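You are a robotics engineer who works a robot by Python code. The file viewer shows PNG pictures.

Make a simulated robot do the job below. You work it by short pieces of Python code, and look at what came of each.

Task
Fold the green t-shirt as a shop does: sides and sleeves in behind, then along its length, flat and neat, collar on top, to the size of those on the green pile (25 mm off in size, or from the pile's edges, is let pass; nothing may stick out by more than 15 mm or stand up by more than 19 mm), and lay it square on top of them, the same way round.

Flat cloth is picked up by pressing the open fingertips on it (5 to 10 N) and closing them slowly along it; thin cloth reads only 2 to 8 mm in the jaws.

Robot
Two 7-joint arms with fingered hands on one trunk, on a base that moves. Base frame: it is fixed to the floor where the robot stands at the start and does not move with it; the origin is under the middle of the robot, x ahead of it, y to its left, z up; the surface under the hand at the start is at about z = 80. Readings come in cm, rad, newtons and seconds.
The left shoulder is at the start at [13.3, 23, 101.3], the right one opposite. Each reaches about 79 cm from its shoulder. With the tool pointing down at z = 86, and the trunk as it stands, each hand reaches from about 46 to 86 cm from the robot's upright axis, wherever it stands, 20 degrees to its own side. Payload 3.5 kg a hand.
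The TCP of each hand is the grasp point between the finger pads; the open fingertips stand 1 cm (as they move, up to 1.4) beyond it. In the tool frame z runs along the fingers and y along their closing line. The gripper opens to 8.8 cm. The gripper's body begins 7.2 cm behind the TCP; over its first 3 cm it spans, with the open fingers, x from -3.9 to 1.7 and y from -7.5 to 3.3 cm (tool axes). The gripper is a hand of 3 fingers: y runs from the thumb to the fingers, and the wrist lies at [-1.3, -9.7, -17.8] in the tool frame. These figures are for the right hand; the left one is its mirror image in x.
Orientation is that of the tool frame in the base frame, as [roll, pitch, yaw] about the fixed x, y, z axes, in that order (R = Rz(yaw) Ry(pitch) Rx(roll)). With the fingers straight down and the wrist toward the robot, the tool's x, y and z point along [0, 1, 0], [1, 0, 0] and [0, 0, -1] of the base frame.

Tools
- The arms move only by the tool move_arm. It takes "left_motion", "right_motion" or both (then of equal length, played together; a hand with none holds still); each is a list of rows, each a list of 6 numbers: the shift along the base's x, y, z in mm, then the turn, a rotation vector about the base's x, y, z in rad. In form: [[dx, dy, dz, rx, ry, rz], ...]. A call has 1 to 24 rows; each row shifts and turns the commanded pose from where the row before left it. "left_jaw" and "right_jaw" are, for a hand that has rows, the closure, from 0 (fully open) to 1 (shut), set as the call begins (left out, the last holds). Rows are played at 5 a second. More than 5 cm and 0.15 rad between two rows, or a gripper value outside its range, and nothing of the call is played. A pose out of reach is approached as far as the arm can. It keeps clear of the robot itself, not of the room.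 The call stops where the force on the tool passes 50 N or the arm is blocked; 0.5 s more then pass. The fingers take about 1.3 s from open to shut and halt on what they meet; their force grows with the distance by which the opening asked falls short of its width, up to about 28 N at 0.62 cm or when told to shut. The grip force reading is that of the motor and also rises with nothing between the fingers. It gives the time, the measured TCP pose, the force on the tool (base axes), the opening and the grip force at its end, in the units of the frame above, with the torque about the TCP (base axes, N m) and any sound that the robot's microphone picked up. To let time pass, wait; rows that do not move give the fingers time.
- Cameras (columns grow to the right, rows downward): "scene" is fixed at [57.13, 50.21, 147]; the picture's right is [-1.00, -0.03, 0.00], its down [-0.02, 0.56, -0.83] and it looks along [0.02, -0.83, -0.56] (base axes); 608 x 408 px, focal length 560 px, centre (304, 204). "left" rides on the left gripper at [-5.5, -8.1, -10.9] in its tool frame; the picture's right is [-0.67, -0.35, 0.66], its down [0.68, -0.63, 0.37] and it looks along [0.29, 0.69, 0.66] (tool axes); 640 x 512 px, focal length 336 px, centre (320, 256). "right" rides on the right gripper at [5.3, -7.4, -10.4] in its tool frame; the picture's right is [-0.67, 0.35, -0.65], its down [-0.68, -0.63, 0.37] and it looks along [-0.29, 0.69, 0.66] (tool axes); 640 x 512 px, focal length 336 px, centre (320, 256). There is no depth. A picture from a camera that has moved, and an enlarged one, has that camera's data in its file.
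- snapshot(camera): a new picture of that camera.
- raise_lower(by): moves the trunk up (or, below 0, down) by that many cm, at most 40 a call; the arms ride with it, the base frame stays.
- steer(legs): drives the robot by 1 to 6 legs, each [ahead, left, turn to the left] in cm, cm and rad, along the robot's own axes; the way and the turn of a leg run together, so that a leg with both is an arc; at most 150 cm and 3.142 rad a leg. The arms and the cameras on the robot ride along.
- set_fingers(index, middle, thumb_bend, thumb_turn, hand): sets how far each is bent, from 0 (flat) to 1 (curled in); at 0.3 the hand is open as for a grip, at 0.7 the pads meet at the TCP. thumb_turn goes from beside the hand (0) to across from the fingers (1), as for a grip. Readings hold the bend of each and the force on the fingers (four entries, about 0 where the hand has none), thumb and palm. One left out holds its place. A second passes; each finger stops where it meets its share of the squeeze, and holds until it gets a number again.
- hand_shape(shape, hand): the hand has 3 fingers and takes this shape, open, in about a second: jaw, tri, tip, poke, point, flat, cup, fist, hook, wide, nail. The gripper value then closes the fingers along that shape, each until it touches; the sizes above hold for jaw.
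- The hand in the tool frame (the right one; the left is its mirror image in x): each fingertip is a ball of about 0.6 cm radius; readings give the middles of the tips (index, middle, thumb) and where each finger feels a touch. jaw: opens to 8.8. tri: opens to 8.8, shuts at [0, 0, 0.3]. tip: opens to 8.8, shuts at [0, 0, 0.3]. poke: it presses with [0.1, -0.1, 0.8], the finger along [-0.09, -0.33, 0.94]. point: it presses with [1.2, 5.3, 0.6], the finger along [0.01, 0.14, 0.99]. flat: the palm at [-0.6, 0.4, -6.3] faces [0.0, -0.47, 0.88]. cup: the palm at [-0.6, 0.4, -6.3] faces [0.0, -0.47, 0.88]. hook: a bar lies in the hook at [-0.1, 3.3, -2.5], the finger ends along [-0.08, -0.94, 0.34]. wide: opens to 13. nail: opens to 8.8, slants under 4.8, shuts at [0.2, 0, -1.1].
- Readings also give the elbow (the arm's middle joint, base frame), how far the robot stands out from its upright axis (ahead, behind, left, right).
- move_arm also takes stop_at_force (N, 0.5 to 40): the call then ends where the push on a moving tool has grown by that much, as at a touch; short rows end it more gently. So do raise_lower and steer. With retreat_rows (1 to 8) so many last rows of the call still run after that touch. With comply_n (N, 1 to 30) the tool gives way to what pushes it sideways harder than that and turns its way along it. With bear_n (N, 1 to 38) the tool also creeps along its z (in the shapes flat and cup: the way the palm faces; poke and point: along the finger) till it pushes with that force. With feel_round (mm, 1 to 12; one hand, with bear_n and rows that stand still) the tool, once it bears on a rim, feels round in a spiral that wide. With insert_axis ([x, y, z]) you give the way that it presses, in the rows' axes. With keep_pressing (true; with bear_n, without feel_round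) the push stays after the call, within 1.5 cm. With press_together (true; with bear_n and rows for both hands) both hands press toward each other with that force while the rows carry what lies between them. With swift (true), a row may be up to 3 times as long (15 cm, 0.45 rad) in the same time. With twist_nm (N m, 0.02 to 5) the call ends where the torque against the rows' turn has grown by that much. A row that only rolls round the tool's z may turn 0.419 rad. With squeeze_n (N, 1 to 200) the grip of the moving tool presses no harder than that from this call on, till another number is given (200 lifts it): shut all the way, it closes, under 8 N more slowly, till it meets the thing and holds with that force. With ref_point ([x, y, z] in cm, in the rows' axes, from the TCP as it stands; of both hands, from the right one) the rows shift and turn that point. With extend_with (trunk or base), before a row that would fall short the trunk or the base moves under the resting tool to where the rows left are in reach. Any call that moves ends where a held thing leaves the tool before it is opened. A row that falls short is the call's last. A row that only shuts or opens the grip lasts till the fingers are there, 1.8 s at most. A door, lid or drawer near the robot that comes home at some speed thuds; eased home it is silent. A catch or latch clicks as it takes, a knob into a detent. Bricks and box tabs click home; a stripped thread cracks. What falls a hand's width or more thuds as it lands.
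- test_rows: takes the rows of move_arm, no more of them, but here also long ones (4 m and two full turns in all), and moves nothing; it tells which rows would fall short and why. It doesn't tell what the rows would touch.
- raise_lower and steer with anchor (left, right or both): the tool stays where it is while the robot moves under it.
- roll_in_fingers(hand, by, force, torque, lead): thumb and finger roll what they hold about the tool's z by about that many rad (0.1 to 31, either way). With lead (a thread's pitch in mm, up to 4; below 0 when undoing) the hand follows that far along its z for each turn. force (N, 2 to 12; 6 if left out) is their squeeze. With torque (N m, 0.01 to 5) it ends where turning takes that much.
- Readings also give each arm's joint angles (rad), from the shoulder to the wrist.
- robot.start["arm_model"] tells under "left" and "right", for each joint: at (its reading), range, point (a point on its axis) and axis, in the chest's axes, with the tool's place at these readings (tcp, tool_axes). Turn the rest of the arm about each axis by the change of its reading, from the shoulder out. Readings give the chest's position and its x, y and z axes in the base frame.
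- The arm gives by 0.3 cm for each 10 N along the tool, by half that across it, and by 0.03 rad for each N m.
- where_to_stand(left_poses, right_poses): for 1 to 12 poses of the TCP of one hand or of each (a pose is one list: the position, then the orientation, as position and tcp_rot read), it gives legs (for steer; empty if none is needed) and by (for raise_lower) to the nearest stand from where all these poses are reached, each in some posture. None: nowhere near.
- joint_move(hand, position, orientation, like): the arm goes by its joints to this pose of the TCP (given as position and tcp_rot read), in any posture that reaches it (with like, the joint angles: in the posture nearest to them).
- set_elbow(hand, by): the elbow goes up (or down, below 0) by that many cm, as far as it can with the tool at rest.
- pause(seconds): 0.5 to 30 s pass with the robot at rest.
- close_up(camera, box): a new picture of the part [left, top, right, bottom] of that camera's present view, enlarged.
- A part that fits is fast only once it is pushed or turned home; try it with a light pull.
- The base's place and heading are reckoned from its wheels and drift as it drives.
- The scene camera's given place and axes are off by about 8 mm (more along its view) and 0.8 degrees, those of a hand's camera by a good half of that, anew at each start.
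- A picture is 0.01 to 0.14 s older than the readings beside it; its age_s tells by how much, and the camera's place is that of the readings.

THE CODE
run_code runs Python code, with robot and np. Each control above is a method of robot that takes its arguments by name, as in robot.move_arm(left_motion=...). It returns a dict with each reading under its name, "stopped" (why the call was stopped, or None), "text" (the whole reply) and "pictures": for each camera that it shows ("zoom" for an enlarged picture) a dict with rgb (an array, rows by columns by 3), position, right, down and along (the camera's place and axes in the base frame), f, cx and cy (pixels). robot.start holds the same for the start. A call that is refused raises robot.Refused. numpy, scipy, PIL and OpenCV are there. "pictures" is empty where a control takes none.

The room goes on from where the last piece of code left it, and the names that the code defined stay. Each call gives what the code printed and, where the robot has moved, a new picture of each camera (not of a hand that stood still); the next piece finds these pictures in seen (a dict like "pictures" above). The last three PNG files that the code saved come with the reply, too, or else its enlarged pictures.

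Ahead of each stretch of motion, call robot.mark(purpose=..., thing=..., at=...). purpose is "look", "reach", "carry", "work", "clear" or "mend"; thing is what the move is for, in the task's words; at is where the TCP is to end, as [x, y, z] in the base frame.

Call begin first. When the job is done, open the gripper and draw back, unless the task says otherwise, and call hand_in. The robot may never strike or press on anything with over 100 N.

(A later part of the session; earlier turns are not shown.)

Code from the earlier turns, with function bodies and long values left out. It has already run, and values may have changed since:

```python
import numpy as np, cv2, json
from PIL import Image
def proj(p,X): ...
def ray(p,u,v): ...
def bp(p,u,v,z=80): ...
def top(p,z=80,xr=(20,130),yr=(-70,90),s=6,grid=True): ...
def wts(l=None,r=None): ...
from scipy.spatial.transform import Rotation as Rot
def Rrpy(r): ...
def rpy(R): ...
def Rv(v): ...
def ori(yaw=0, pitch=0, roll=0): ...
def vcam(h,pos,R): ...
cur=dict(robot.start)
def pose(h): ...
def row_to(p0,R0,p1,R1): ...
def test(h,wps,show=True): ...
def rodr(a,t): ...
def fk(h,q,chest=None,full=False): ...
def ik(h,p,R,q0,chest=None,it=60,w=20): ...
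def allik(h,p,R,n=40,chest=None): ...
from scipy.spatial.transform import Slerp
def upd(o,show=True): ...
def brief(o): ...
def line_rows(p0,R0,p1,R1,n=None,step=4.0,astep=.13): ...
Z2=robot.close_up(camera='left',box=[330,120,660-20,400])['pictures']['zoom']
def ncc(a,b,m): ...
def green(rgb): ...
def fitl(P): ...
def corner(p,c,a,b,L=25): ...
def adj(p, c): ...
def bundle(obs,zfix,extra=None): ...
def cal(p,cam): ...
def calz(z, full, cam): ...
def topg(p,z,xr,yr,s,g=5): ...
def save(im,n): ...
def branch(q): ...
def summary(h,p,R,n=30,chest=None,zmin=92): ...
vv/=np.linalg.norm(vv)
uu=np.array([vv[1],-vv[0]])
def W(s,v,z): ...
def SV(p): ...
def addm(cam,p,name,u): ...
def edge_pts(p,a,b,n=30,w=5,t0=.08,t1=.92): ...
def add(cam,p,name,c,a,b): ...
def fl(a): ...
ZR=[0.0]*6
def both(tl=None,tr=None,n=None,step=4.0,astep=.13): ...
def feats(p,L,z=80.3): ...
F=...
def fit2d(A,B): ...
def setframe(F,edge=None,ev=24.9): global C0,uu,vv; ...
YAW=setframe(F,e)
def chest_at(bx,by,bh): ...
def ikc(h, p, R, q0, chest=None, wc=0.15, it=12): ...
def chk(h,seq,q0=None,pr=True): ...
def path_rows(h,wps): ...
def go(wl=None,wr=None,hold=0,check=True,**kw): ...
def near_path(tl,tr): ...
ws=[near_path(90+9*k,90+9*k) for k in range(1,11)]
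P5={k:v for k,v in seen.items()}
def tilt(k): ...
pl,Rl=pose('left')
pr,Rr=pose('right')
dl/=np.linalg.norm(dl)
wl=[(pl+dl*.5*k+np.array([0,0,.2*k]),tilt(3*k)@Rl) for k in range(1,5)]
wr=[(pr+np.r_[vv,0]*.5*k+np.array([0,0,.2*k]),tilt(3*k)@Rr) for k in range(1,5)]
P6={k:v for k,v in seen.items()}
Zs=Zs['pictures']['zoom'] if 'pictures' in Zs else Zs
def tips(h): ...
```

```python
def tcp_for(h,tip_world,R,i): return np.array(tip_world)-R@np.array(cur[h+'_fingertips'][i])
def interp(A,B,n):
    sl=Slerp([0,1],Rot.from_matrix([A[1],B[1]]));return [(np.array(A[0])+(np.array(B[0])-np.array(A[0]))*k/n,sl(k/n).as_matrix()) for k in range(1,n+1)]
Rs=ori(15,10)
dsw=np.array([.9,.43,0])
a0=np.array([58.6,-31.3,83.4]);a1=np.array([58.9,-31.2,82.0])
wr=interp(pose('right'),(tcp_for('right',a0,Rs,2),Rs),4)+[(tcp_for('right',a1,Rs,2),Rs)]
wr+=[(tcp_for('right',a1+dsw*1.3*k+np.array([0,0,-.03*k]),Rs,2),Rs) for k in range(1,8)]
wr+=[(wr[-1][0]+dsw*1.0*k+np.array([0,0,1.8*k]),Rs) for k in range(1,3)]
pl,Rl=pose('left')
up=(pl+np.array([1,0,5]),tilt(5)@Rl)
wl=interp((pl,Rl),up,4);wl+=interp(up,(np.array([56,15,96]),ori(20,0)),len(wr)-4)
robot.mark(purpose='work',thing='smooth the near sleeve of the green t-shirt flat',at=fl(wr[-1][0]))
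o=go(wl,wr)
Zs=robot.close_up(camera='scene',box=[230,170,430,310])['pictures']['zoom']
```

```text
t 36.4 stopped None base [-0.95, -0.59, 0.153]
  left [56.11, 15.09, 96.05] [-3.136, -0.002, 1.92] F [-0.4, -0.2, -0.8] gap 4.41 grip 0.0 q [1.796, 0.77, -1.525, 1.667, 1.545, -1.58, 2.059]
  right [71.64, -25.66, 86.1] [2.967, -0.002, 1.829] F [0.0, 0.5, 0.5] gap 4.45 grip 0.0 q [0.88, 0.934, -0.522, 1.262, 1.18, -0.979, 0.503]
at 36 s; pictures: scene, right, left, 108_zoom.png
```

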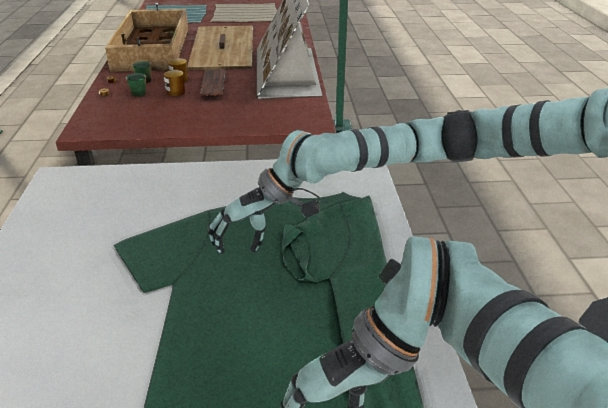

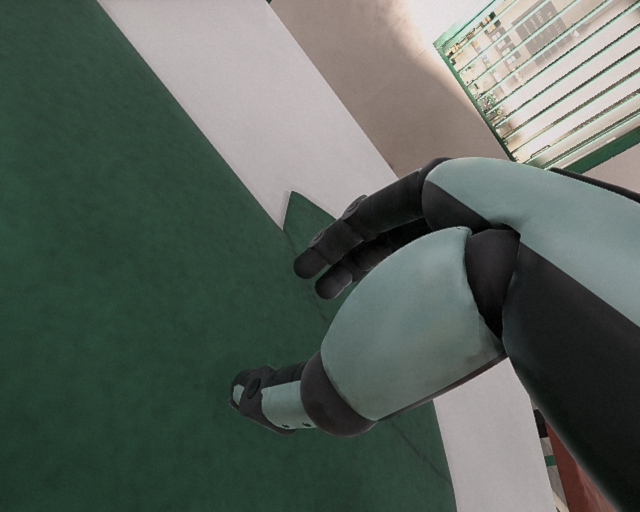

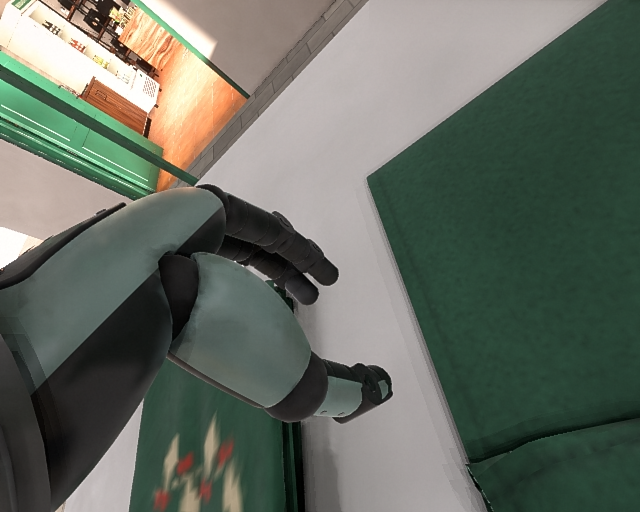

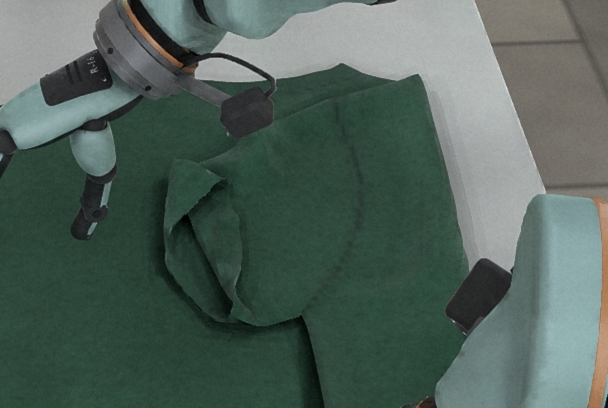

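```python
Zs=robot.close_up(camera='scene',box=[255,212,375,292])['pictures']['zoom']
save(topg(cal(Zs,'scene'),81.5,(48,72),(-48,-16),28,g=2),'a.png')
Image.fromarray(np.clip(Zs['rgb'].astype(float)*2.2,0,255).astype(np.uint8)).resize((1216,816),Image.BICUBIC).save('b.png')
```

```text
at 36 s; pictures: a.png, b.png
```

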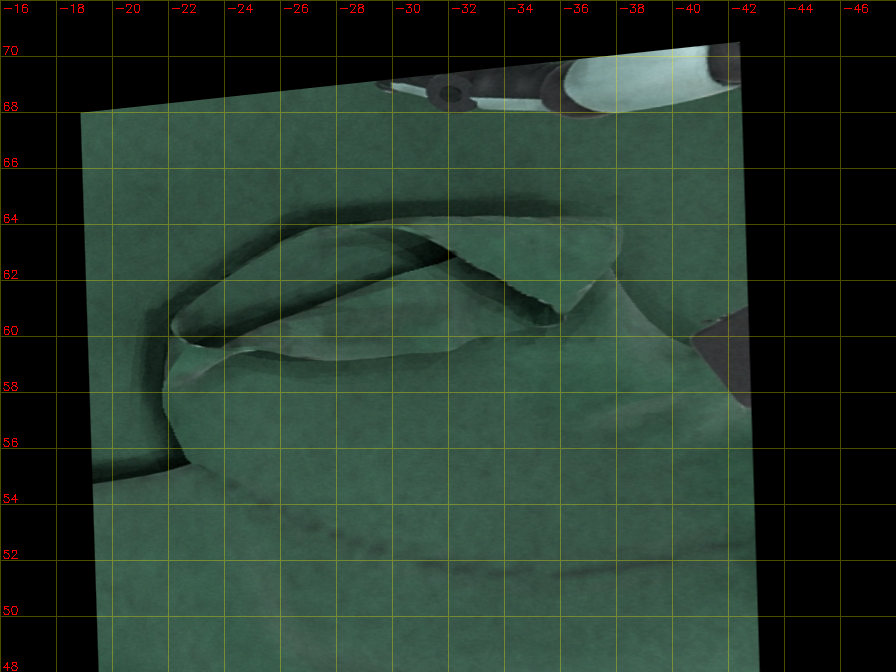

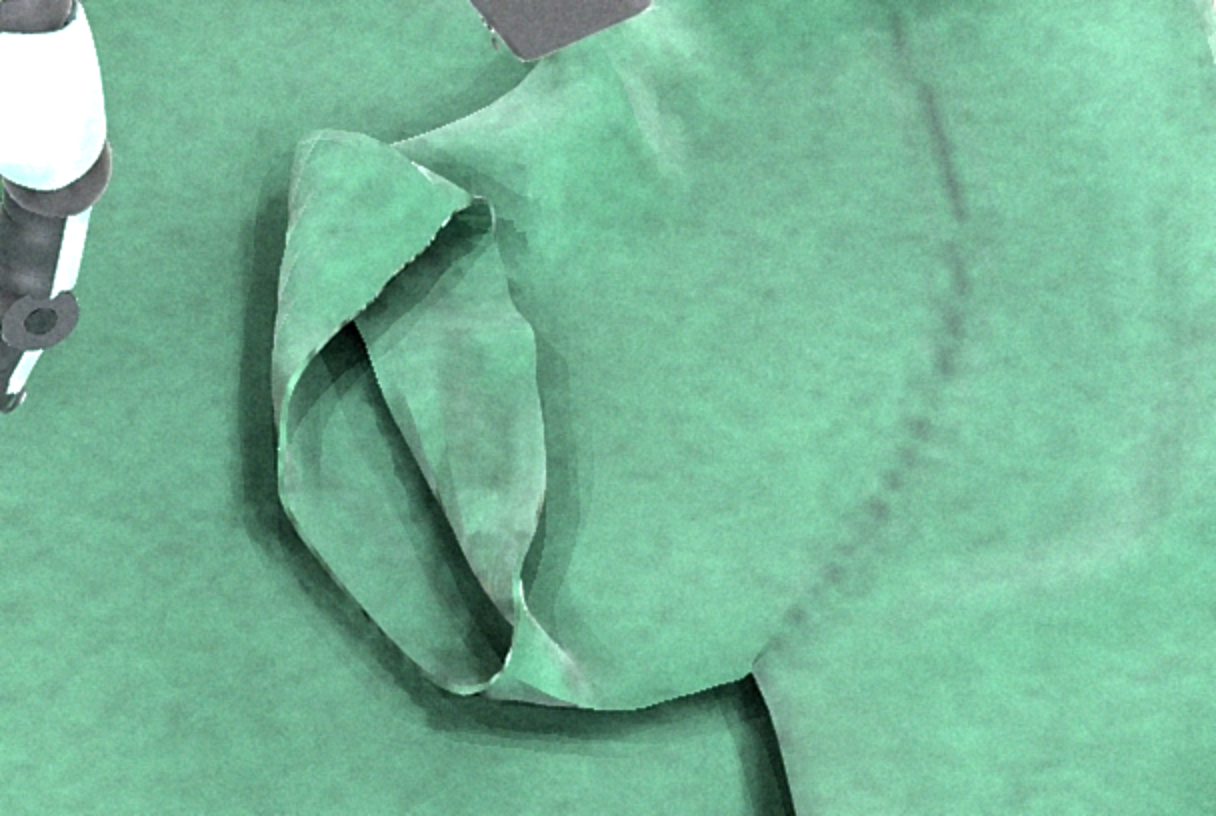

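```python
Rs=ori(40,2)
a0=np.array([55.2,-34.0,84.6]);a1=np.array([55.6,-34.0,82.05]);dsw=np.array([1,-.04,0])
wr=interp(pose('right'),(tcp_for('right',a0,Rs,2)+np.array([1.5,0,1]),Rs),5)+[(tcp_for('right',a0+[0,0,-1],Rs,2),Rs),(tcp_for('right',a1,Rs,2),Rs)]
wr+=[(tcp_for('right',a1+dsw*1.25*k+np.array([0,0,-.04*k]),Rs,2),Rs) for k in range(1,11)]
wr+=[(wr[-1][0]+dsw*.7*k+np.array([0,0,1.8*k]),ori(40-7*k,2)) for k in range(1,4)]
print(robot.test_rows(right_motion=path_rows('right',wr))['text'])
robot.mark(purpose='mend',thing='smooth the near sleeve of the green t-shirt flat',at=fl(wr[-1][0]))
o=go(None,wr)
Zs=robot.close_up(camera='scene',box=[235,200,385,300])['pictures']['zoom']
```

```text
every row is in reach
right fingertips at the last pose, as now bent (base frame): [[74.9, -31.4, 87.2], [75.3, -32.7, 87.3], [69.6, -33.7, 87.1]]
t 41.1 stopped None base [-0.95, -0.59, 0.153]
  left [56.07, 15.0, 96.08] [-3.136, -0.002, 1.92] F [0.8, 0.3, -1.3] gap 4.41 grip 0.0 q [1.798, 0.77, -1.525, 1.669, 1.546, -1.58, 2.063]
  right [72.46, -32.76, 87.49] [3.098, 0.002, 1.906] F [-0.2, 0.9, -1.2] gap 4.45 grip 0.1 q [1.012, 0.991, -0.562, 0.96, 1.569, -1.094, 0.108]
at 41 s; pictures: scene, right, 114_zoom.png
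```

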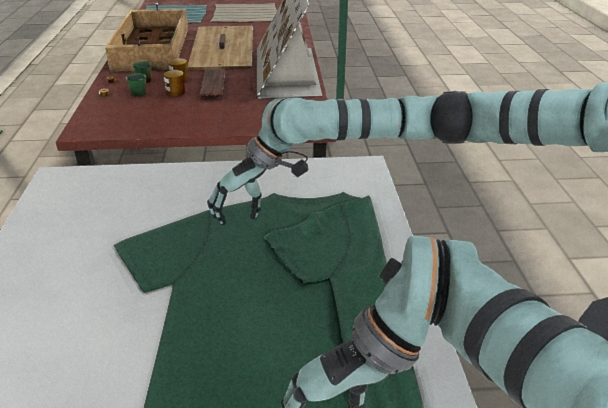

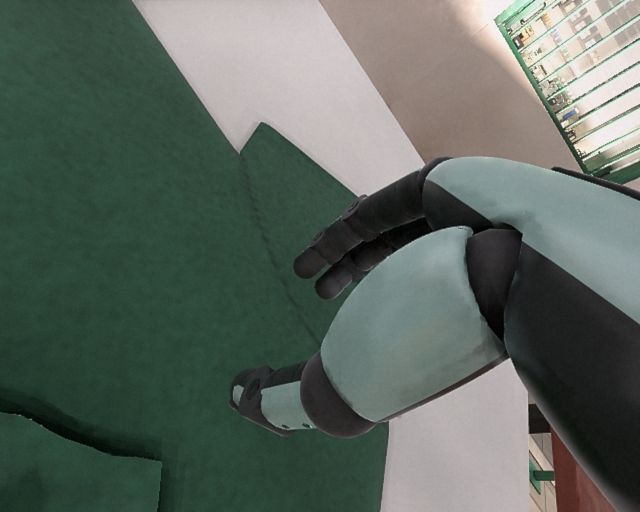

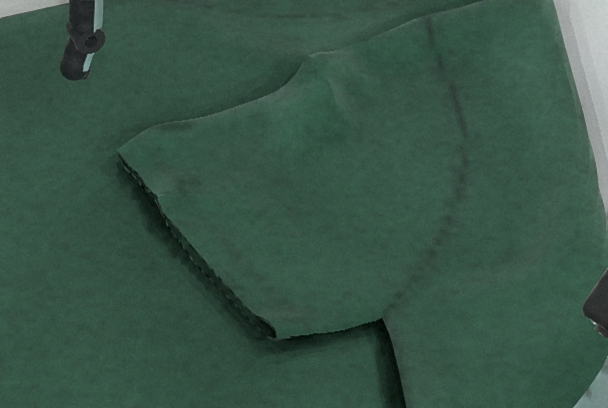

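```python
P7={k:robot.snapshot(camera=k)['pictures'][k] for k in('scene','left','right')}
lc=cal(P7['left'],'left');rc=cal(P7['right'],'right');sc=cal(P7['scene'],'scene')
Fl=feats(lc,dict(HF=((367,177),(420,330),(600,3))));print('HF by left',Fl,W(0,24.9,80.3))
Fr=feats(rc,dict(SFl=((262,121),(240,153),(355,195)),AF=((240,153),(262,121),(133,0))));print('by right',Fr,F['SFl'],F['AF'])
F7=feats(sc,dict(SFt=((114,245),(210,210),(143,293)),SFl=((143,293),(114,245),(172,286)),AF=((172,286),(143,293),(145,407)),CF=((273,193),(262,199),(295,198)),CN=((344,192),(325,197),(356,198))))
print({k:(F7[k]-F[k]).round(2) for k in F})
for z in (80.6,81.2):
    e=np.array([SV(bp(sc,*u,z)) for u in edge_pts(sc,(371,198),(387,260),8,3)+.5]);print(z,e.round(1).tolist())
def bright(im,g=1.8): return np.clip(im.astype(float)*g,0,255).astype(np.uint8)
for nm,p in (('a',P5['left']),('b',P6['left'])):
    Image.fromarray(bright(p['rgb'][:,:260],1.6)).resize((520,1024),Image.BICUBIC).save(nm+'.png')
save(topg(lc,82.8,(45,85),(10,60),18),'c.png')
```

```text
HF by left {'HF': array([79.61788774, 19.03389735, 80.3       ])} [79.7748239  19.76642294 80.3       ]
by right {'SFl': array([ 87.37964682, -18.83614437,  80.3       ]), 'AF': array([ 82.63875858, -21.43450994,  80.3       ])} [ 87.29462801 -19.2738344   80.3       ] [ 82.68767138 -21.06736433  80.3       ]
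{'SFt': array([-0.01,  0.01,  0.  ]), 'SFl': array([-0.,  0.,  0.]), 'AF': array([0., 0., 0.]), 'CF': array([-0.04, -0.  ,  0.  ]), 'CN': array([-0.18,  0.04,  0.  ])}
80.6 [[64.6, -13.2], [61.8, -13.2], [59.2, -13.2], [56.7, -13.3], [54.3, -13.3], [51.9, -13.4], [49.6, -13.2], [47.4, -13.2]]
81.2 [[63.7, -13.0], [61.0, -13.0], [58.4, -13.1], [55.9, -13.1], [53.5, -13.2], [51.2, -13.2], [48.9, -13.1], [46.7, -13.1]]
at 41 s; pictures: a.png, b.png, c.png
```

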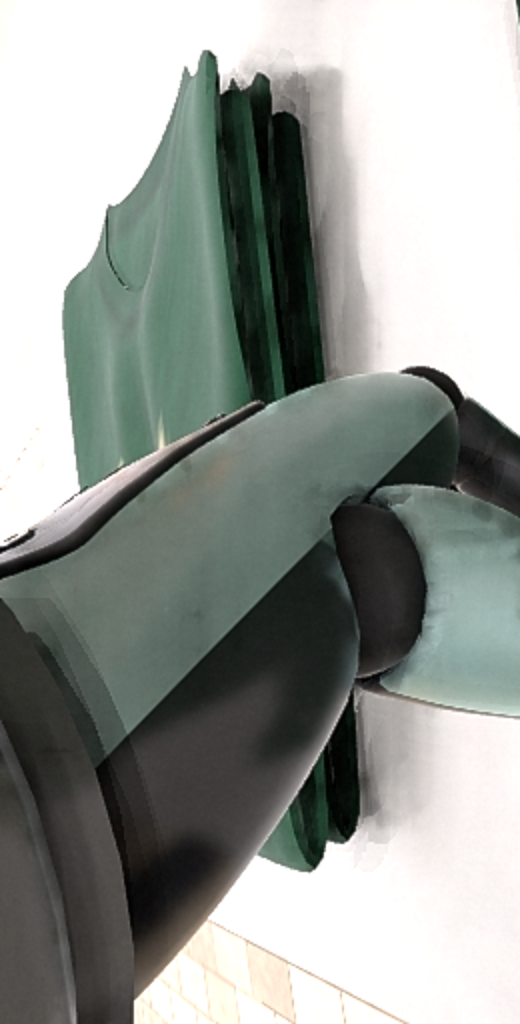

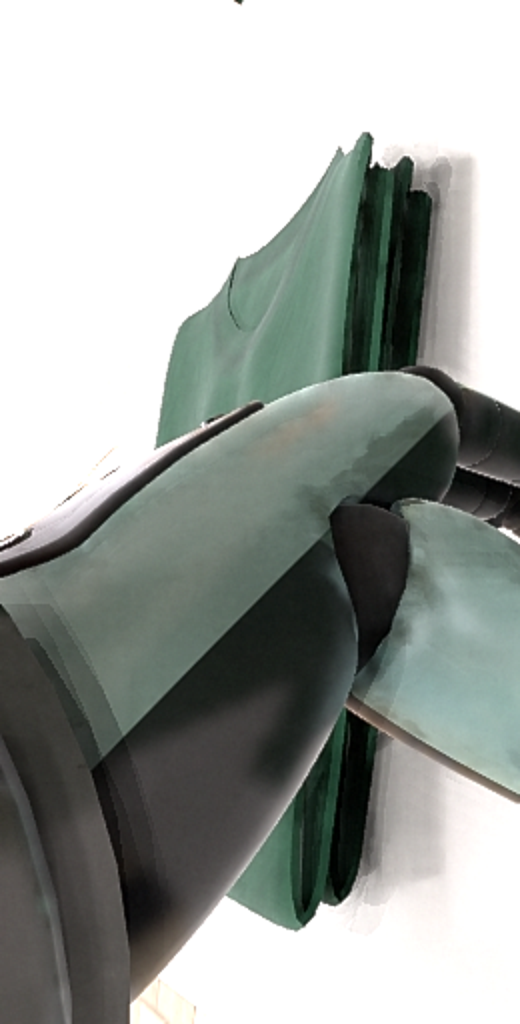

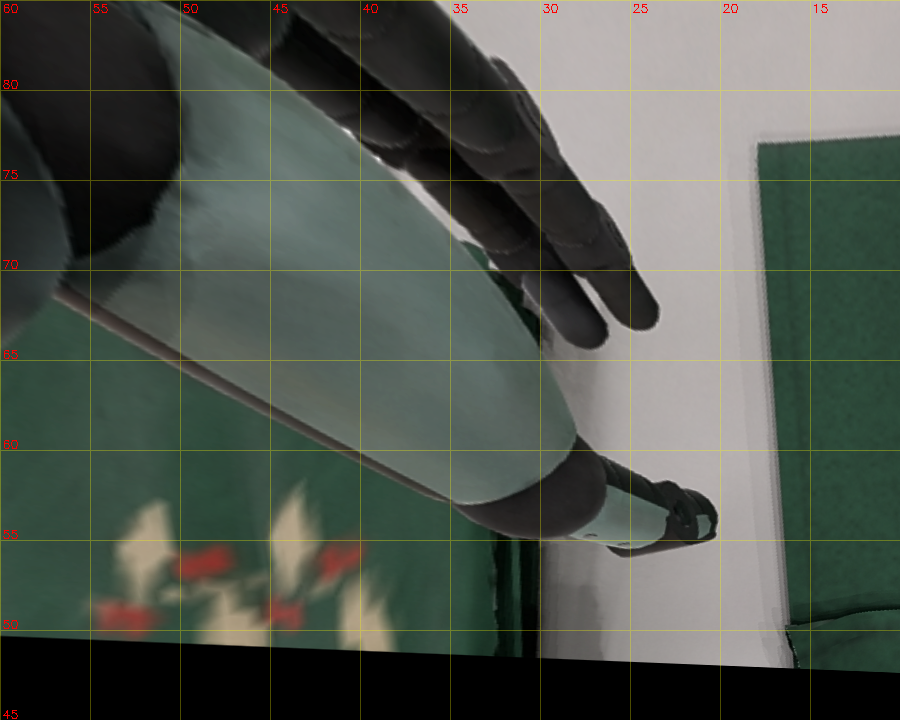

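```python
def tri(L):
    A=np.zeros((3,3));b=np.zeros(3)
    for p,u in L:
        d=ray(p,*u);M=np.eye(3)-np.outer(d,d);A+=M;b+=M@p['position']
    X=np.linalg.solve(A,b);return X,[float(np.linalg.norm(np.cross(X-p['position'],ray(p,*u))).round(2)) for p,u in L]
z2=cal(Z2,'left');p5=cal(P5['left'],'left');p6=cal(P6['left'],'left')
T={'collarR':((220,69),(186,68),(339,148)),'collarL':((146,168),(109,206),(238,258)),'shR':((277,42),(207,51),(366,132)),'shL':((125,225),(66,290),(182,322)),'foldR':((539,381),(312,871),(302,930)),'neck':((208,185),(131,290),(245,332))}
for k,(a,b,c) in T.items():
    X,r_=tri([(z2,a),(p5,np.array(b)/2),(p6,np.array(c)/2)]);print(k,X.round(1),r_)
out=[]
for z in np.arange(81.5,85,.25):
    A=top(z2,z,(50,58),(40,54),10,False).astype(float);B=top(lc,z,(50,58),(40,54),10,False).astype(float)
    m=(B.sum(2)>0)&(B[...,2]<B[...,1]*0.93);m=cv2.erode(m.astype(np.uint8),np.ones((7,7)))>0
    out.append((float(z),float(round(ncc(A[...,0],B[...,0],m),3))))
print(out)
save(topg(z2,83.2,(33,79),(25,67),20),'pile.png')
```

```text
collarR [74.2 39.1 82.1] [0.12, 0.05, 0.07]
collarL [73.2 53.4 82.3] [0.15, 0.05, 0.11]
shR [70.4 32.3 83.6] [0.03, 0.01, 0.03]
shL [69.7 59.2 83.6] [0.07, 0.1, 0.16]
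foldR [38.8 31.  83.3] [0.2, 0.07, 0.16]
neck [65.5 46.2 83.4] [0.2, 0.05, 0.2]
[(81.5, 0.057), (81.75, 0.151), (82.0, 0.257), (82.25, 0.385), (82.5, 0.53), (82.75, 0.675), (83.0, 0.801), (83.25, 0.894), (83.5, 0.933), (83.75, 0.909), (84.0, 0.832), (84.25, 0.719), (84.5, 0.593), (84.75, 0.471)]
at 41 s; pictures: pile.png
```

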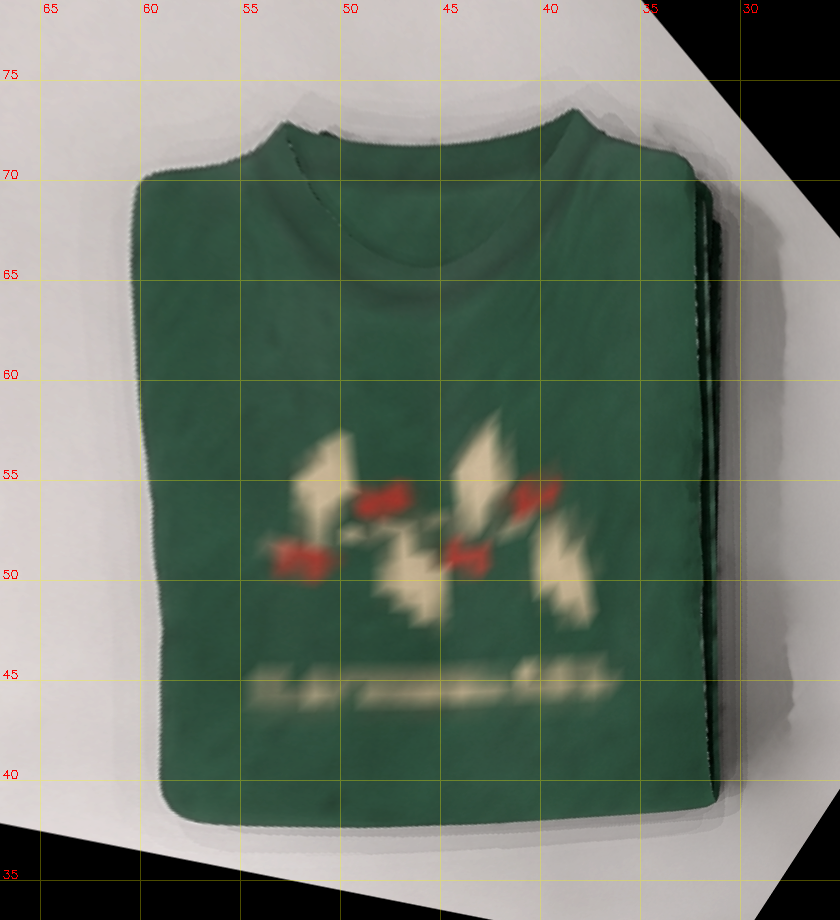

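```python
b1=[18,-4,.153]
gl=W(2.7,21.8,86);gr=W(51.9,34.2,86);RL=ori(YAW+40);RR=ori(YAW-8)
chk('left',[(gl,RL,b1),(gl-[0,0,5],RL,b1)]);chk('right',[(gr,RR,b1),(gr-[0,0,5],RR,b1)])
def legs_to(b1):
    b=cur['robot x, y, heading'];d=np.array(b1[:2])-b[:2];dh=b1[2]-b[2]
    # arc: displacement = R(b+dh/2) * leg * sinc
    a=b[2]+dh/2;k=np.sinc(dh/2/np.pi)
    return [fl([(d[0]*np.cos(a)+d[1]*np.sin(a))/k,(-d[0]*np.sin(a)+d[1]*np.cos(a))/k,dh])]
print(legs_to(b1))
```

```text
left [76.9 16.9 86. ] [18.   -4.    0.15] err 0.0 margin 0.62 [ 1.58  0.64 -1.53  1.41  1.45 -1.71  2.39] elbow z 112
left [76.9 16.9 81. ] [18.   -4.    0.15] err 0.0 margin 0.65 [ 1.42  0.57 -1.43  1.33  1.29 -1.7   2.35] elbow z 107
right [ 92.7 -31.3  86. ] [18.   -4.    0.15] err 0.02 margin 0.93 [ 1.12  0.87 -0.73  0.97  1.2  -1.17  0.84] elbow z 104
right [ 92.7 -31.3  81. ] [18.   -4.    0.15] err 0.03 margin 0.83 [ 1.07  0.8  -0.72  0.86  1.12 -1.04  0.77] elbow z 102
[[18.208935212846626, -6.258216871789779, 0.0]]
at 41 s; pictures: none, as the robot has not moved
```

```python
robot.mark(purpose='reach',thing='far hem corner and sleeve of the green t-shirt',at=fl(gr))
o=upd(robot.steer(legs=legs_to(b1)))
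assert o['stopped'] is None
o=upd(robot.move_arm(**both((gl,RL),(gr,RR)),left_jaw=.57,right_jaw=.57))
```

```text
t 43.2 stopped None base [17.67, -3.82, 0.151]
  left [74.7, 11.48, 96.12] [-3.142, 0.0, 1.92] F [-0.4, 0.3, -0.7] gap 4.41 grip 0.1 q [1.798, 0.771, -1.527, 1.674, 1.541, -1.581, 2.068]
  right [90.99, -36.29, 87.47] [3.101, 0.002, 1.906] F [0.0, 0.2, 0.0] gap 4.45 grip 0.0 q [1.011, 0.993, -0.564, 0.965, 1.569, -1.098, 0.112]
t 44.6 stopped None base [17.65, -3.82, 0.151]
  left [76.76, 16.87, 86.02] [-3.14, 0.004, 2.341] F [0.4, 1.3, -0.7] gap 3.84 grip 0.1 q [1.653, 0.649, -1.637, 1.429, 1.484, -1.628, 2.4]
  right [92.68, -31.37, 86.06] [-3.14, -0.002, 1.506] F [0.0, 0.4, 0.0] gap 3.7 grip 0.0 q [1.114, 0.876, -0.71, 0.977, 1.199, -1.18, 0.836]
at 45 s; pictures: scene, right, left
```

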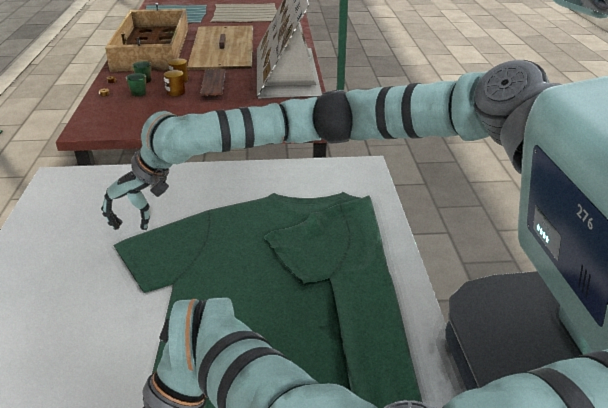

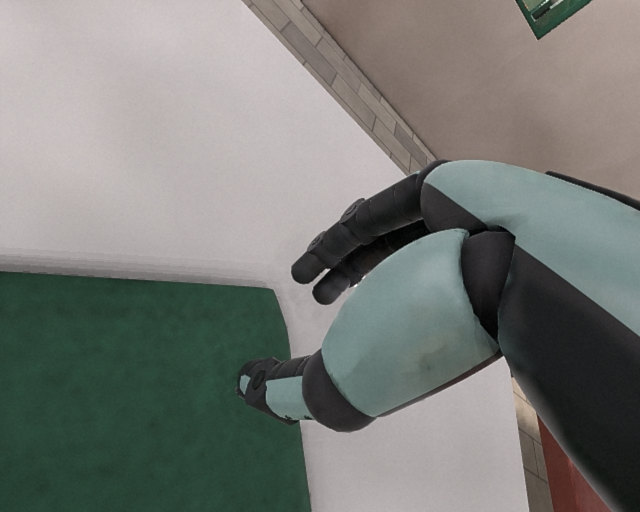

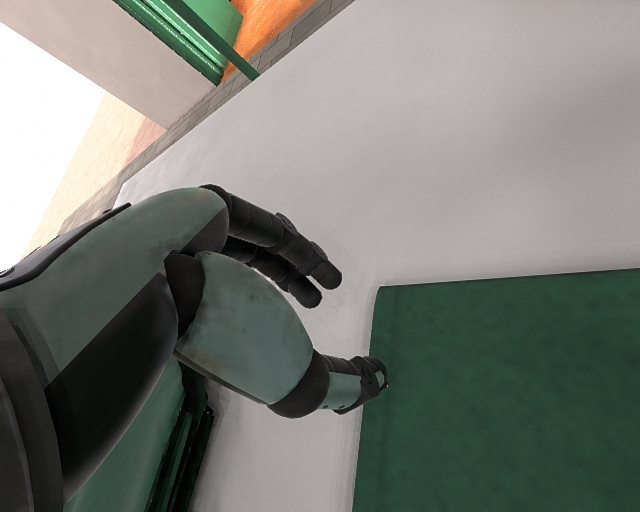

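```python
P8={k:v for k,v in seen.items()}
hf=bp(cal(P8['left'],'left'),378.5,286,80.3);st=bp(cal(P8['right'],'right'),273.5,288.5,80.3)
print(hf.round(2),st.round(2),F['SFt'].round(2))
u3=np.r_[uu,0];v3=np.r_[vv,0]
gl=hf+2.7*u3-3.15*v3;gr=st-0.9*u3-4.05*v3;gl[2]=gr[2]=82.0
robot.mark(purpose='reach',thing='far hem corner and sleeve of the green t-shirt',at=fl(gr-[0,0,.8]))
o=upd(robot.move_arm(**both((gl,RL),(gr,RR),n=3)))
o=upd(robot.move_arm(left_motion=[ZR]*5,right_motion=[ZR]*5,bear_n=7))
```

```text
[80.04 19.01 80.3 ] [ 97.37 -31.51  80.3 ] [ 96.61 -32.09  80.3 ]
t 45.8 stopped None base [17.65, -3.82, 0.151]
  left [77.18, 16.05, 81.96] [3.138, -0.005, 2.34] F [-0.7, 1.2, -0.3] gap 3.84 grip 0.0 q [1.588, 0.565, -1.655, 1.33, 1.41, -1.581, 2.393]
  right [93.3, -30.81, 81.91] [-3.138, 0.005, 1.498] F [0.3, 0.2, 0.4] gap 3.7 grip 0.0 q [1.108, 0.789, -0.733, 0.843, 1.129, -1.068, 0.782]
t 47.3 stopped None base [17.65, -3.82, 0.151]
  left [77.19, 16.1, 81.12] [3.136, -0.004, 2.339] F [-0.1, 1.3, 8.0] gap 3.82 grip 0.0 q [1.569, 0.552, -1.656, 1.304, 1.388, -1.56, 2.382]
  right [93.28, -30.76, 81.25] [3.136, 0.002, 1.499] F [1.1, -0.2, 7.2] gap 3.74 grip 0.0 q [1.105, 0.773, -0.735, 0.815, 1.117, -1.033, 0.764]
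at 47 s; pictures: scene, right, left
```

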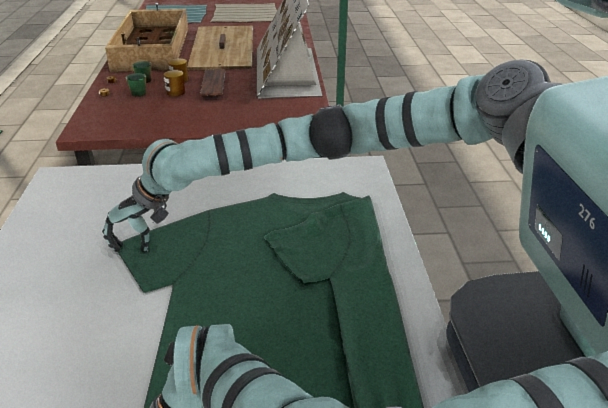

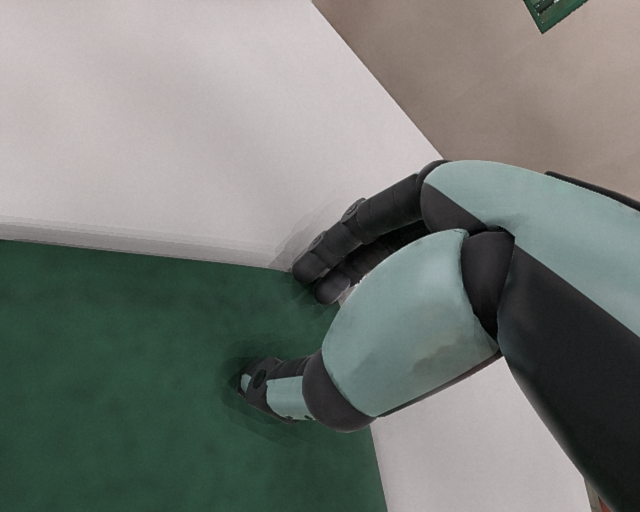

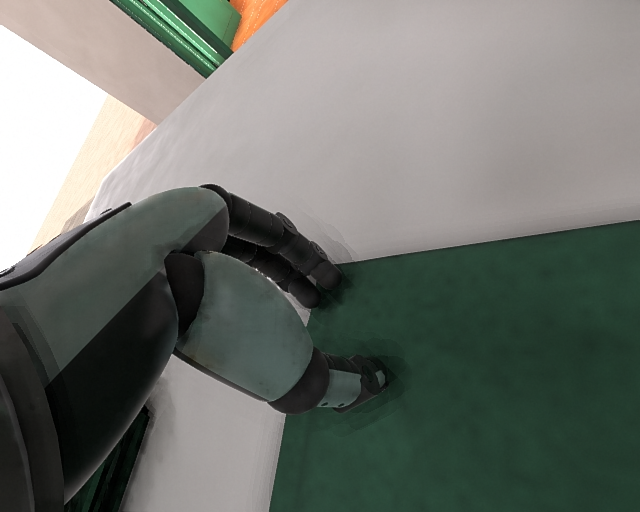

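```python
robot.mark(purpose='work',thing='pinch up the far side of the green t-shirt',at=fl(pose('right')[0]+[0,0,2.5]))
o=upd(robot.move_arm(left_motion=[ZR]*7,right_motion=[ZR]*7,bear_n=7,left_jaw=1,right_jaw=1,squeeze_n=7))
print(cur['left_fingertips'],cur['right_fingertips'])
rows=[ZR]+[fl(np.r_[-v3*2,0,0,0]+[0,0,10,0,0,0])]*3
o=upd(robot.move_arm(left_motion=rows,right_motion=rows,left_jaw=1,right_jaw=1,squeeze_n=16))
print(cur['left_fingertips'],cur['right_fingertips'])
```

```text
t 49.4 stopped None base [17.65, -3.82, 0.151]
  left [77.22, 16.12, 81.09] [3.138, -0.004, 2.339] F [0.4, 1.2, 7.9] gap 1.41 grip 0.1 q [1.569, 0.55, -1.655, 1.3, 1.388, -1.56, 2.381]
  right [93.3, -30.74, 81.36] [3.14, 0.002, 1.499] F [-0.2, 0.9, 6.8] gap 0.0 grip 6.3 q [1.108, 0.773, -0.731, 0.81, 1.122, -1.038, 0.759]
[[-0.41, 0.56, 0.32], [0.91, 0.4, 0.28], [0.02, -2.13, 0.22]] [[0.61, 0.24, 0.28], [-0.9, 0.1, 0.42], [-0.17, -1.05, 0.41]]
t 50.8 stopped None base [17.65, -3.82, 0.151]
  left [76.58, 16.03, 83.82] [3.138, -0.004, 2.339] F [-1.7, 0.4, -1.5] gap 0.0 grip 16.1 q [1.614, 0.604, -1.639, 1.398, 1.443, -1.628, 2.423]
  right [92.72, -30.89, 84.06] [-3.142, 0.002, 1.498] F [-0.2, 0.9, 0.0] gap 0.0 grip 16.3 q [1.094, 0.84, -0.71, 0.951, 1.148, -1.145, 0.841]
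[[-0.56, -0.25, 0.13], [0.71, -0.17, 0.4], [0.08, -1.51, 0.24]] [[0.51, 0.08, 0.22], [-0.61, 0.18, 0.35], [0.04, -0.89, 0.4]]
at 51 s; pictures: scene, right, left
```

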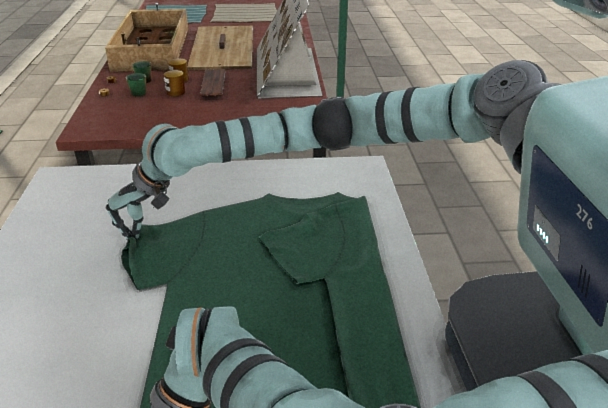

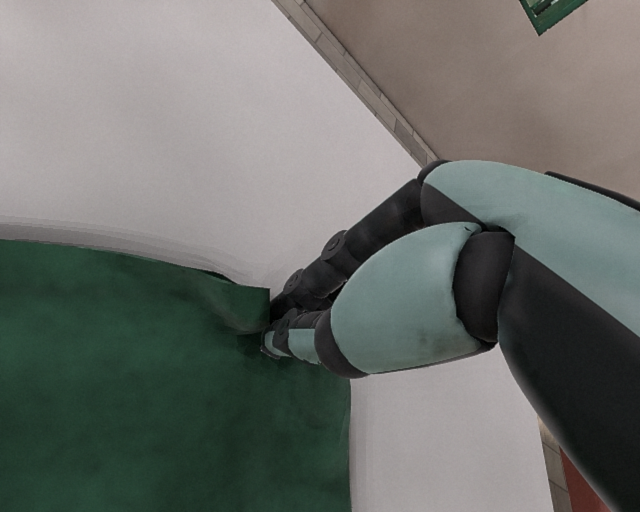

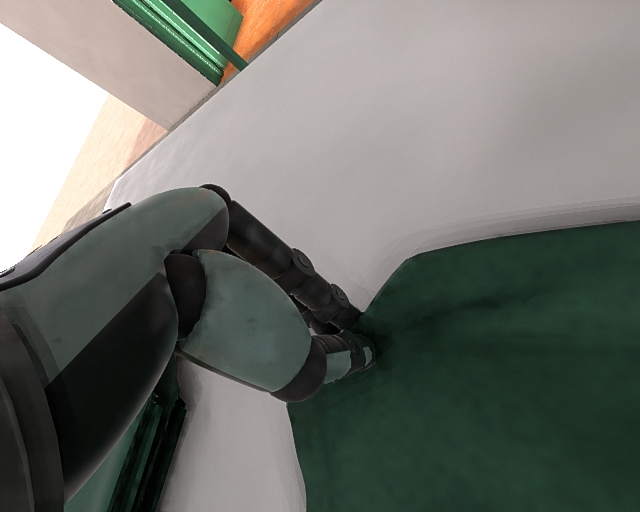

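```python
P9={k:v for k,v in seen.items()}
Za=robot.close_up(camera='scene',box=[90,190,190,257])['pictures']['zoom']
im=Za['rgb'].copy()
for t_ in tips('right'):
    u,_=proj(cal(Za,'scene'),t_);cv2.circle(im,(int(u[0]),int(u[1])),3,(255,0,0),1)
save(im,'a.png')
Zb=robot.close_up(camera='left',box=[280,230,460,374])['pictures']['zoom'];save(bright(Zb['rgb']),'b.png')
sc=cal(P9['scene'],'scene')
save(topg(sc,80.4,(35,105),(-62,5),12),'c.png')
F9=feats(sc,dict(CF=((268,194),(257,200),(290,199)),CN=((338,193),(320,198),(350,199))));print(F9,F['CF'],F['CN'])
e=np.array([bp(sc,*u,80.8) for u in edge_pts(sc,(365,198),(418,400),12,4)+.5]);print(np.array([SV(a) for a in e]).round(1).tolist())
```

```text
{'CF': array([ 68.37650796, -50.66088997,  80.3       ]), 'CN': array([ 53.38667465, -51.61493473,  80.3       ])} [ 67.47331291 -50.78301904  80.3       ] [ 52.59134075 -51.72066424  80.3       ]
[[60.3, -12.2], [55.1, -12.3], [50.3, -12.3], [45.7, -12.3], [41.5, -12.5], [37.6, -12.6], [33.9, -12.6], [30.5, -12.7], [27.2, -12.8], [24.2, -12.8], [21.3, -12.9], [18.6, -12.9]]
at 51 s; pictures: a.png, b.png, c.png
```

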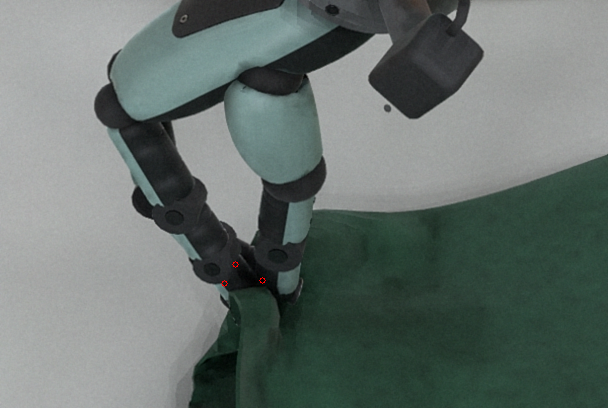

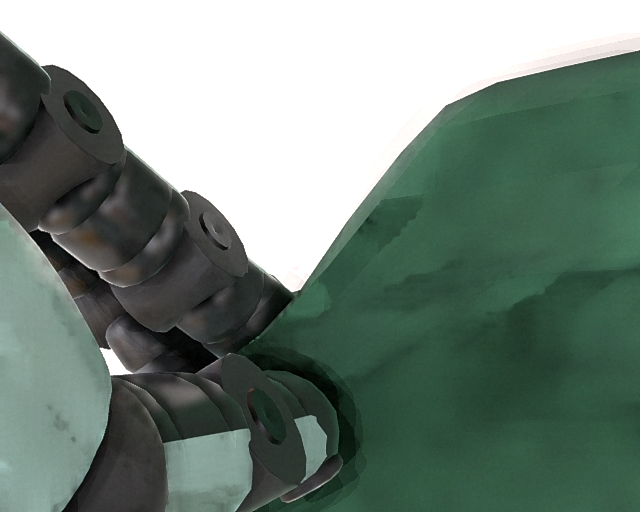

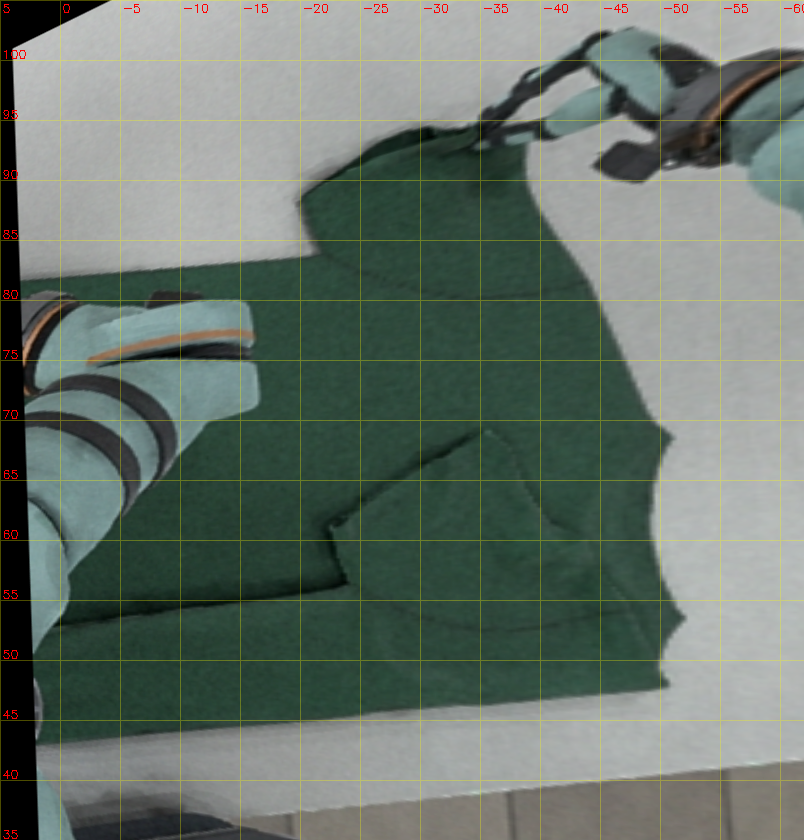

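```python
YAW=setframe(dict(HF=hf+.3*v3,SFt=st+.85*v3));u3=np.r_[uu,0];v3=np.r_[vv,0]
sl,sr=SV(pose('left')[0]),SV(pose('right')[0]);print(sl,sr)
def far_path(tl,tr):
    a=np.radians(tl);b=np.radians(tr)
    sm=lambda t:np.clip((t-140)/40,0,1)
    L=(W(sl[0]+.3*tl/180,15.6+5.8*np.cos(a),81.3+5.3*np.sin(a)+1.1*sm(tl)),ori(44-76*np.clip((tl-28)/152,0,1),0))
    Rr=(W(sr[0]-.2*tr/180,16.0+17.1*np.cos(b),81.3+15.5*np.sin(b)+1.6*sm(tr)),ori(-4+20*tr/180,0))
    T=lambda t,k:tilt(k*np.clip((t-30)/140,0,1))
    return (L[0],T(tl,25)@L[1]),(Rr[0],T(tr,22)@Rr[1])
b0=cur['robot x, y, heading'];b1=[5,-4,.1]
for i,h in enumerate(('left','right')):
    chk(h,[far_path(t,t)[i]+(b,) for t,b in ((50,b0),(90,b0),(90,b1),(130,b1),(180,b1))])
ws=[far_path(28+62*k/10,10+80*k/10) for k in range(1,11)]
robot.mark(purpose='work',thing='fold the far side of the green t-shirt in',at=fl(ws[-1][1][0]))
o=go([w[0] for w in ws],[w[1] for w in ws])
```

```text
frame [55.4  17.13] 5.36 0.42
[ 3.07073916 20.98402247] [51.29335026 32.67015866]
left [74.9 15.8 85.4] [17.65 -3.82  0.15] err 0.01 margin 0.68 [ 1.51  0.71 -1.49  1.6   1.25 -1.64  2.32] elbow z 110
left [71.2 15.4 86.6] [17.65 -3.82  0.15] err 0.0 margin 0.59 [ 1.35  0.87 -1.39  1.92  0.94 -1.55  2.1 ] elbow z 108
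left [71.2 15.4 86.6] [ 5.  -4.   0.1] err 0.03 margin 1.11 [ 1.37  0.71 -1.27  1.36  0.93 -1.26  1.7 ] elbow z 107
left [67.5 15.  85.4] [ 5.  -4.   0.1] err 0.01 margin 0.9 [ 1.23  0.85 -1.25  1.62  0.66 -1.04  1.48] elbow z 105
left [65.5 14.7 82.4] [ 5.  -4.   0.1] err 0.01 margin 0.87 [ 1.15  0.92 -1.3   1.64  0.44 -0.64  1.09] elbow z 104
right [ 87.1 -31.4  93.2] [17.65 -3.82  0.15] err 0.0 margin 1.07 [ 0.99  1.1  -0.6   1.44  1.3  -1.34  0.98] elbow z 106
right [ 76.1 -32.3  96.8] [17.65 -3.82  0.15] err 0.02 margin 0.5 [ 0.63  1.47 -0.39  2.01  1.29 -1.24  1.19] elbow z 110
right [ 76.1 -32.3  96.8] [ 5.  -4.   0.1] err 0.0 margin 1.15 [ 1.05  1.03 -0.55  1.37  1.27 -1.27  0.79] elbow z 106
right [ 65.2 -33.3  93.2] [ 5.  -4.   0.1] err 0.01 margin 0.59 [ 0.59  1.28 -0.4   1.92  1.07 -1.07  0.99] elbow z 105
right [ 59.1 -33.8  82.9] [ 5.  -4.   0.1] err 0.01 margin 0.5 [ 0.17  1.16 -0.32  2.01  0.56 -0.73  0.95] elbow z 99
t 53.5 stopped None base [17.65, -3.82, 0.151]
  left [71.24, 15.39, 86.58] [2.96, 0.024, 1.792] F [0.1, -0.7, -0.6] gap 0.0 grip 16.2 q [1.59, 0.89, -1.679, 1.93, 0.955, -1.415, 2.25]
  right [76.14, -32.27, 96.76] [2.976, 0.005, 1.676] F [-1.1, 0.8, -1.3] gap 0.0 grip 16.3 q [0.66, 1.511, -0.454, 2.03, 1.281, -1.192, 1.213]
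at 54 s; pictures: scene, right, left
```

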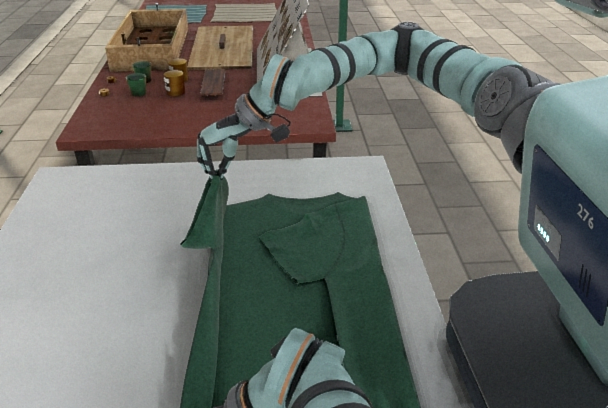

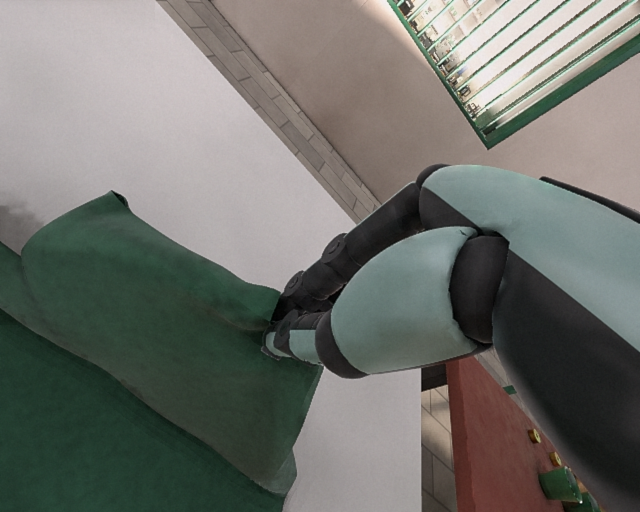

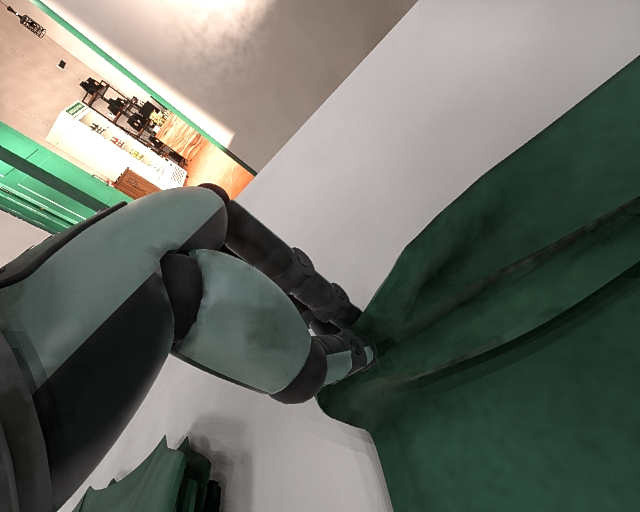

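```python
ws=[far_path(90+9*k,90+9*k) for k in range(1,11)]
robot.mark(purpose='work',thing='fold the far side of the green t-shirt in',at=fl(ws[-1][1][0]))
o=upd(robot.steer(legs=legs_to(b1),anchor='both'))
assert o['stopped'] is None
o=go([w[0] for w in ws],[w[1] for w in ws])
Zs=robot.close_up(camera='scene',box=[190,180,400,320])['pictures']['zoom']
```

```text
t 57.0 stopped None base [5.47, -4.58, 0.099]
  left [71.47, 15.22, 86.5] [2.955, 0.022, 1.792] F [-0.1, -0.7, -0.3] gap 0.0 grip 16.2 q [1.597, 0.742, -1.646, 1.389, 1.014, -1.1, 1.88]
  right [76.1, -32.47, 96.83] [2.977, 0.002, 1.674] F [-1.5, 0.2, -0.3] gap 0.0 grip 15.8 q [1.072, 1.073, -0.606, 1.396, 1.293, -1.241, 0.819]
t 59.6 stopped None base [5.48, -4.58, 0.099]
  left [65.48, 14.68, 82.42] [2.785, -0.259, 1.057] F [1.3, -2.7, -0.5] gap 0.0 grip 15.4 q [1.449, 0.946, -1.731, 1.67, 0.18, -0.607, 1.616]
  right [59.0, -33.84, 82.9] [2.765, 0.071, 1.838] F [0.2, 1.0, -0.8] gap 0.0 grip 15.7 q [0.188, 1.227, -0.379, 2.032, 0.496, -0.71, 1.056]
at 60 s; pictures: scene, right, left, 136_zoom.png
```

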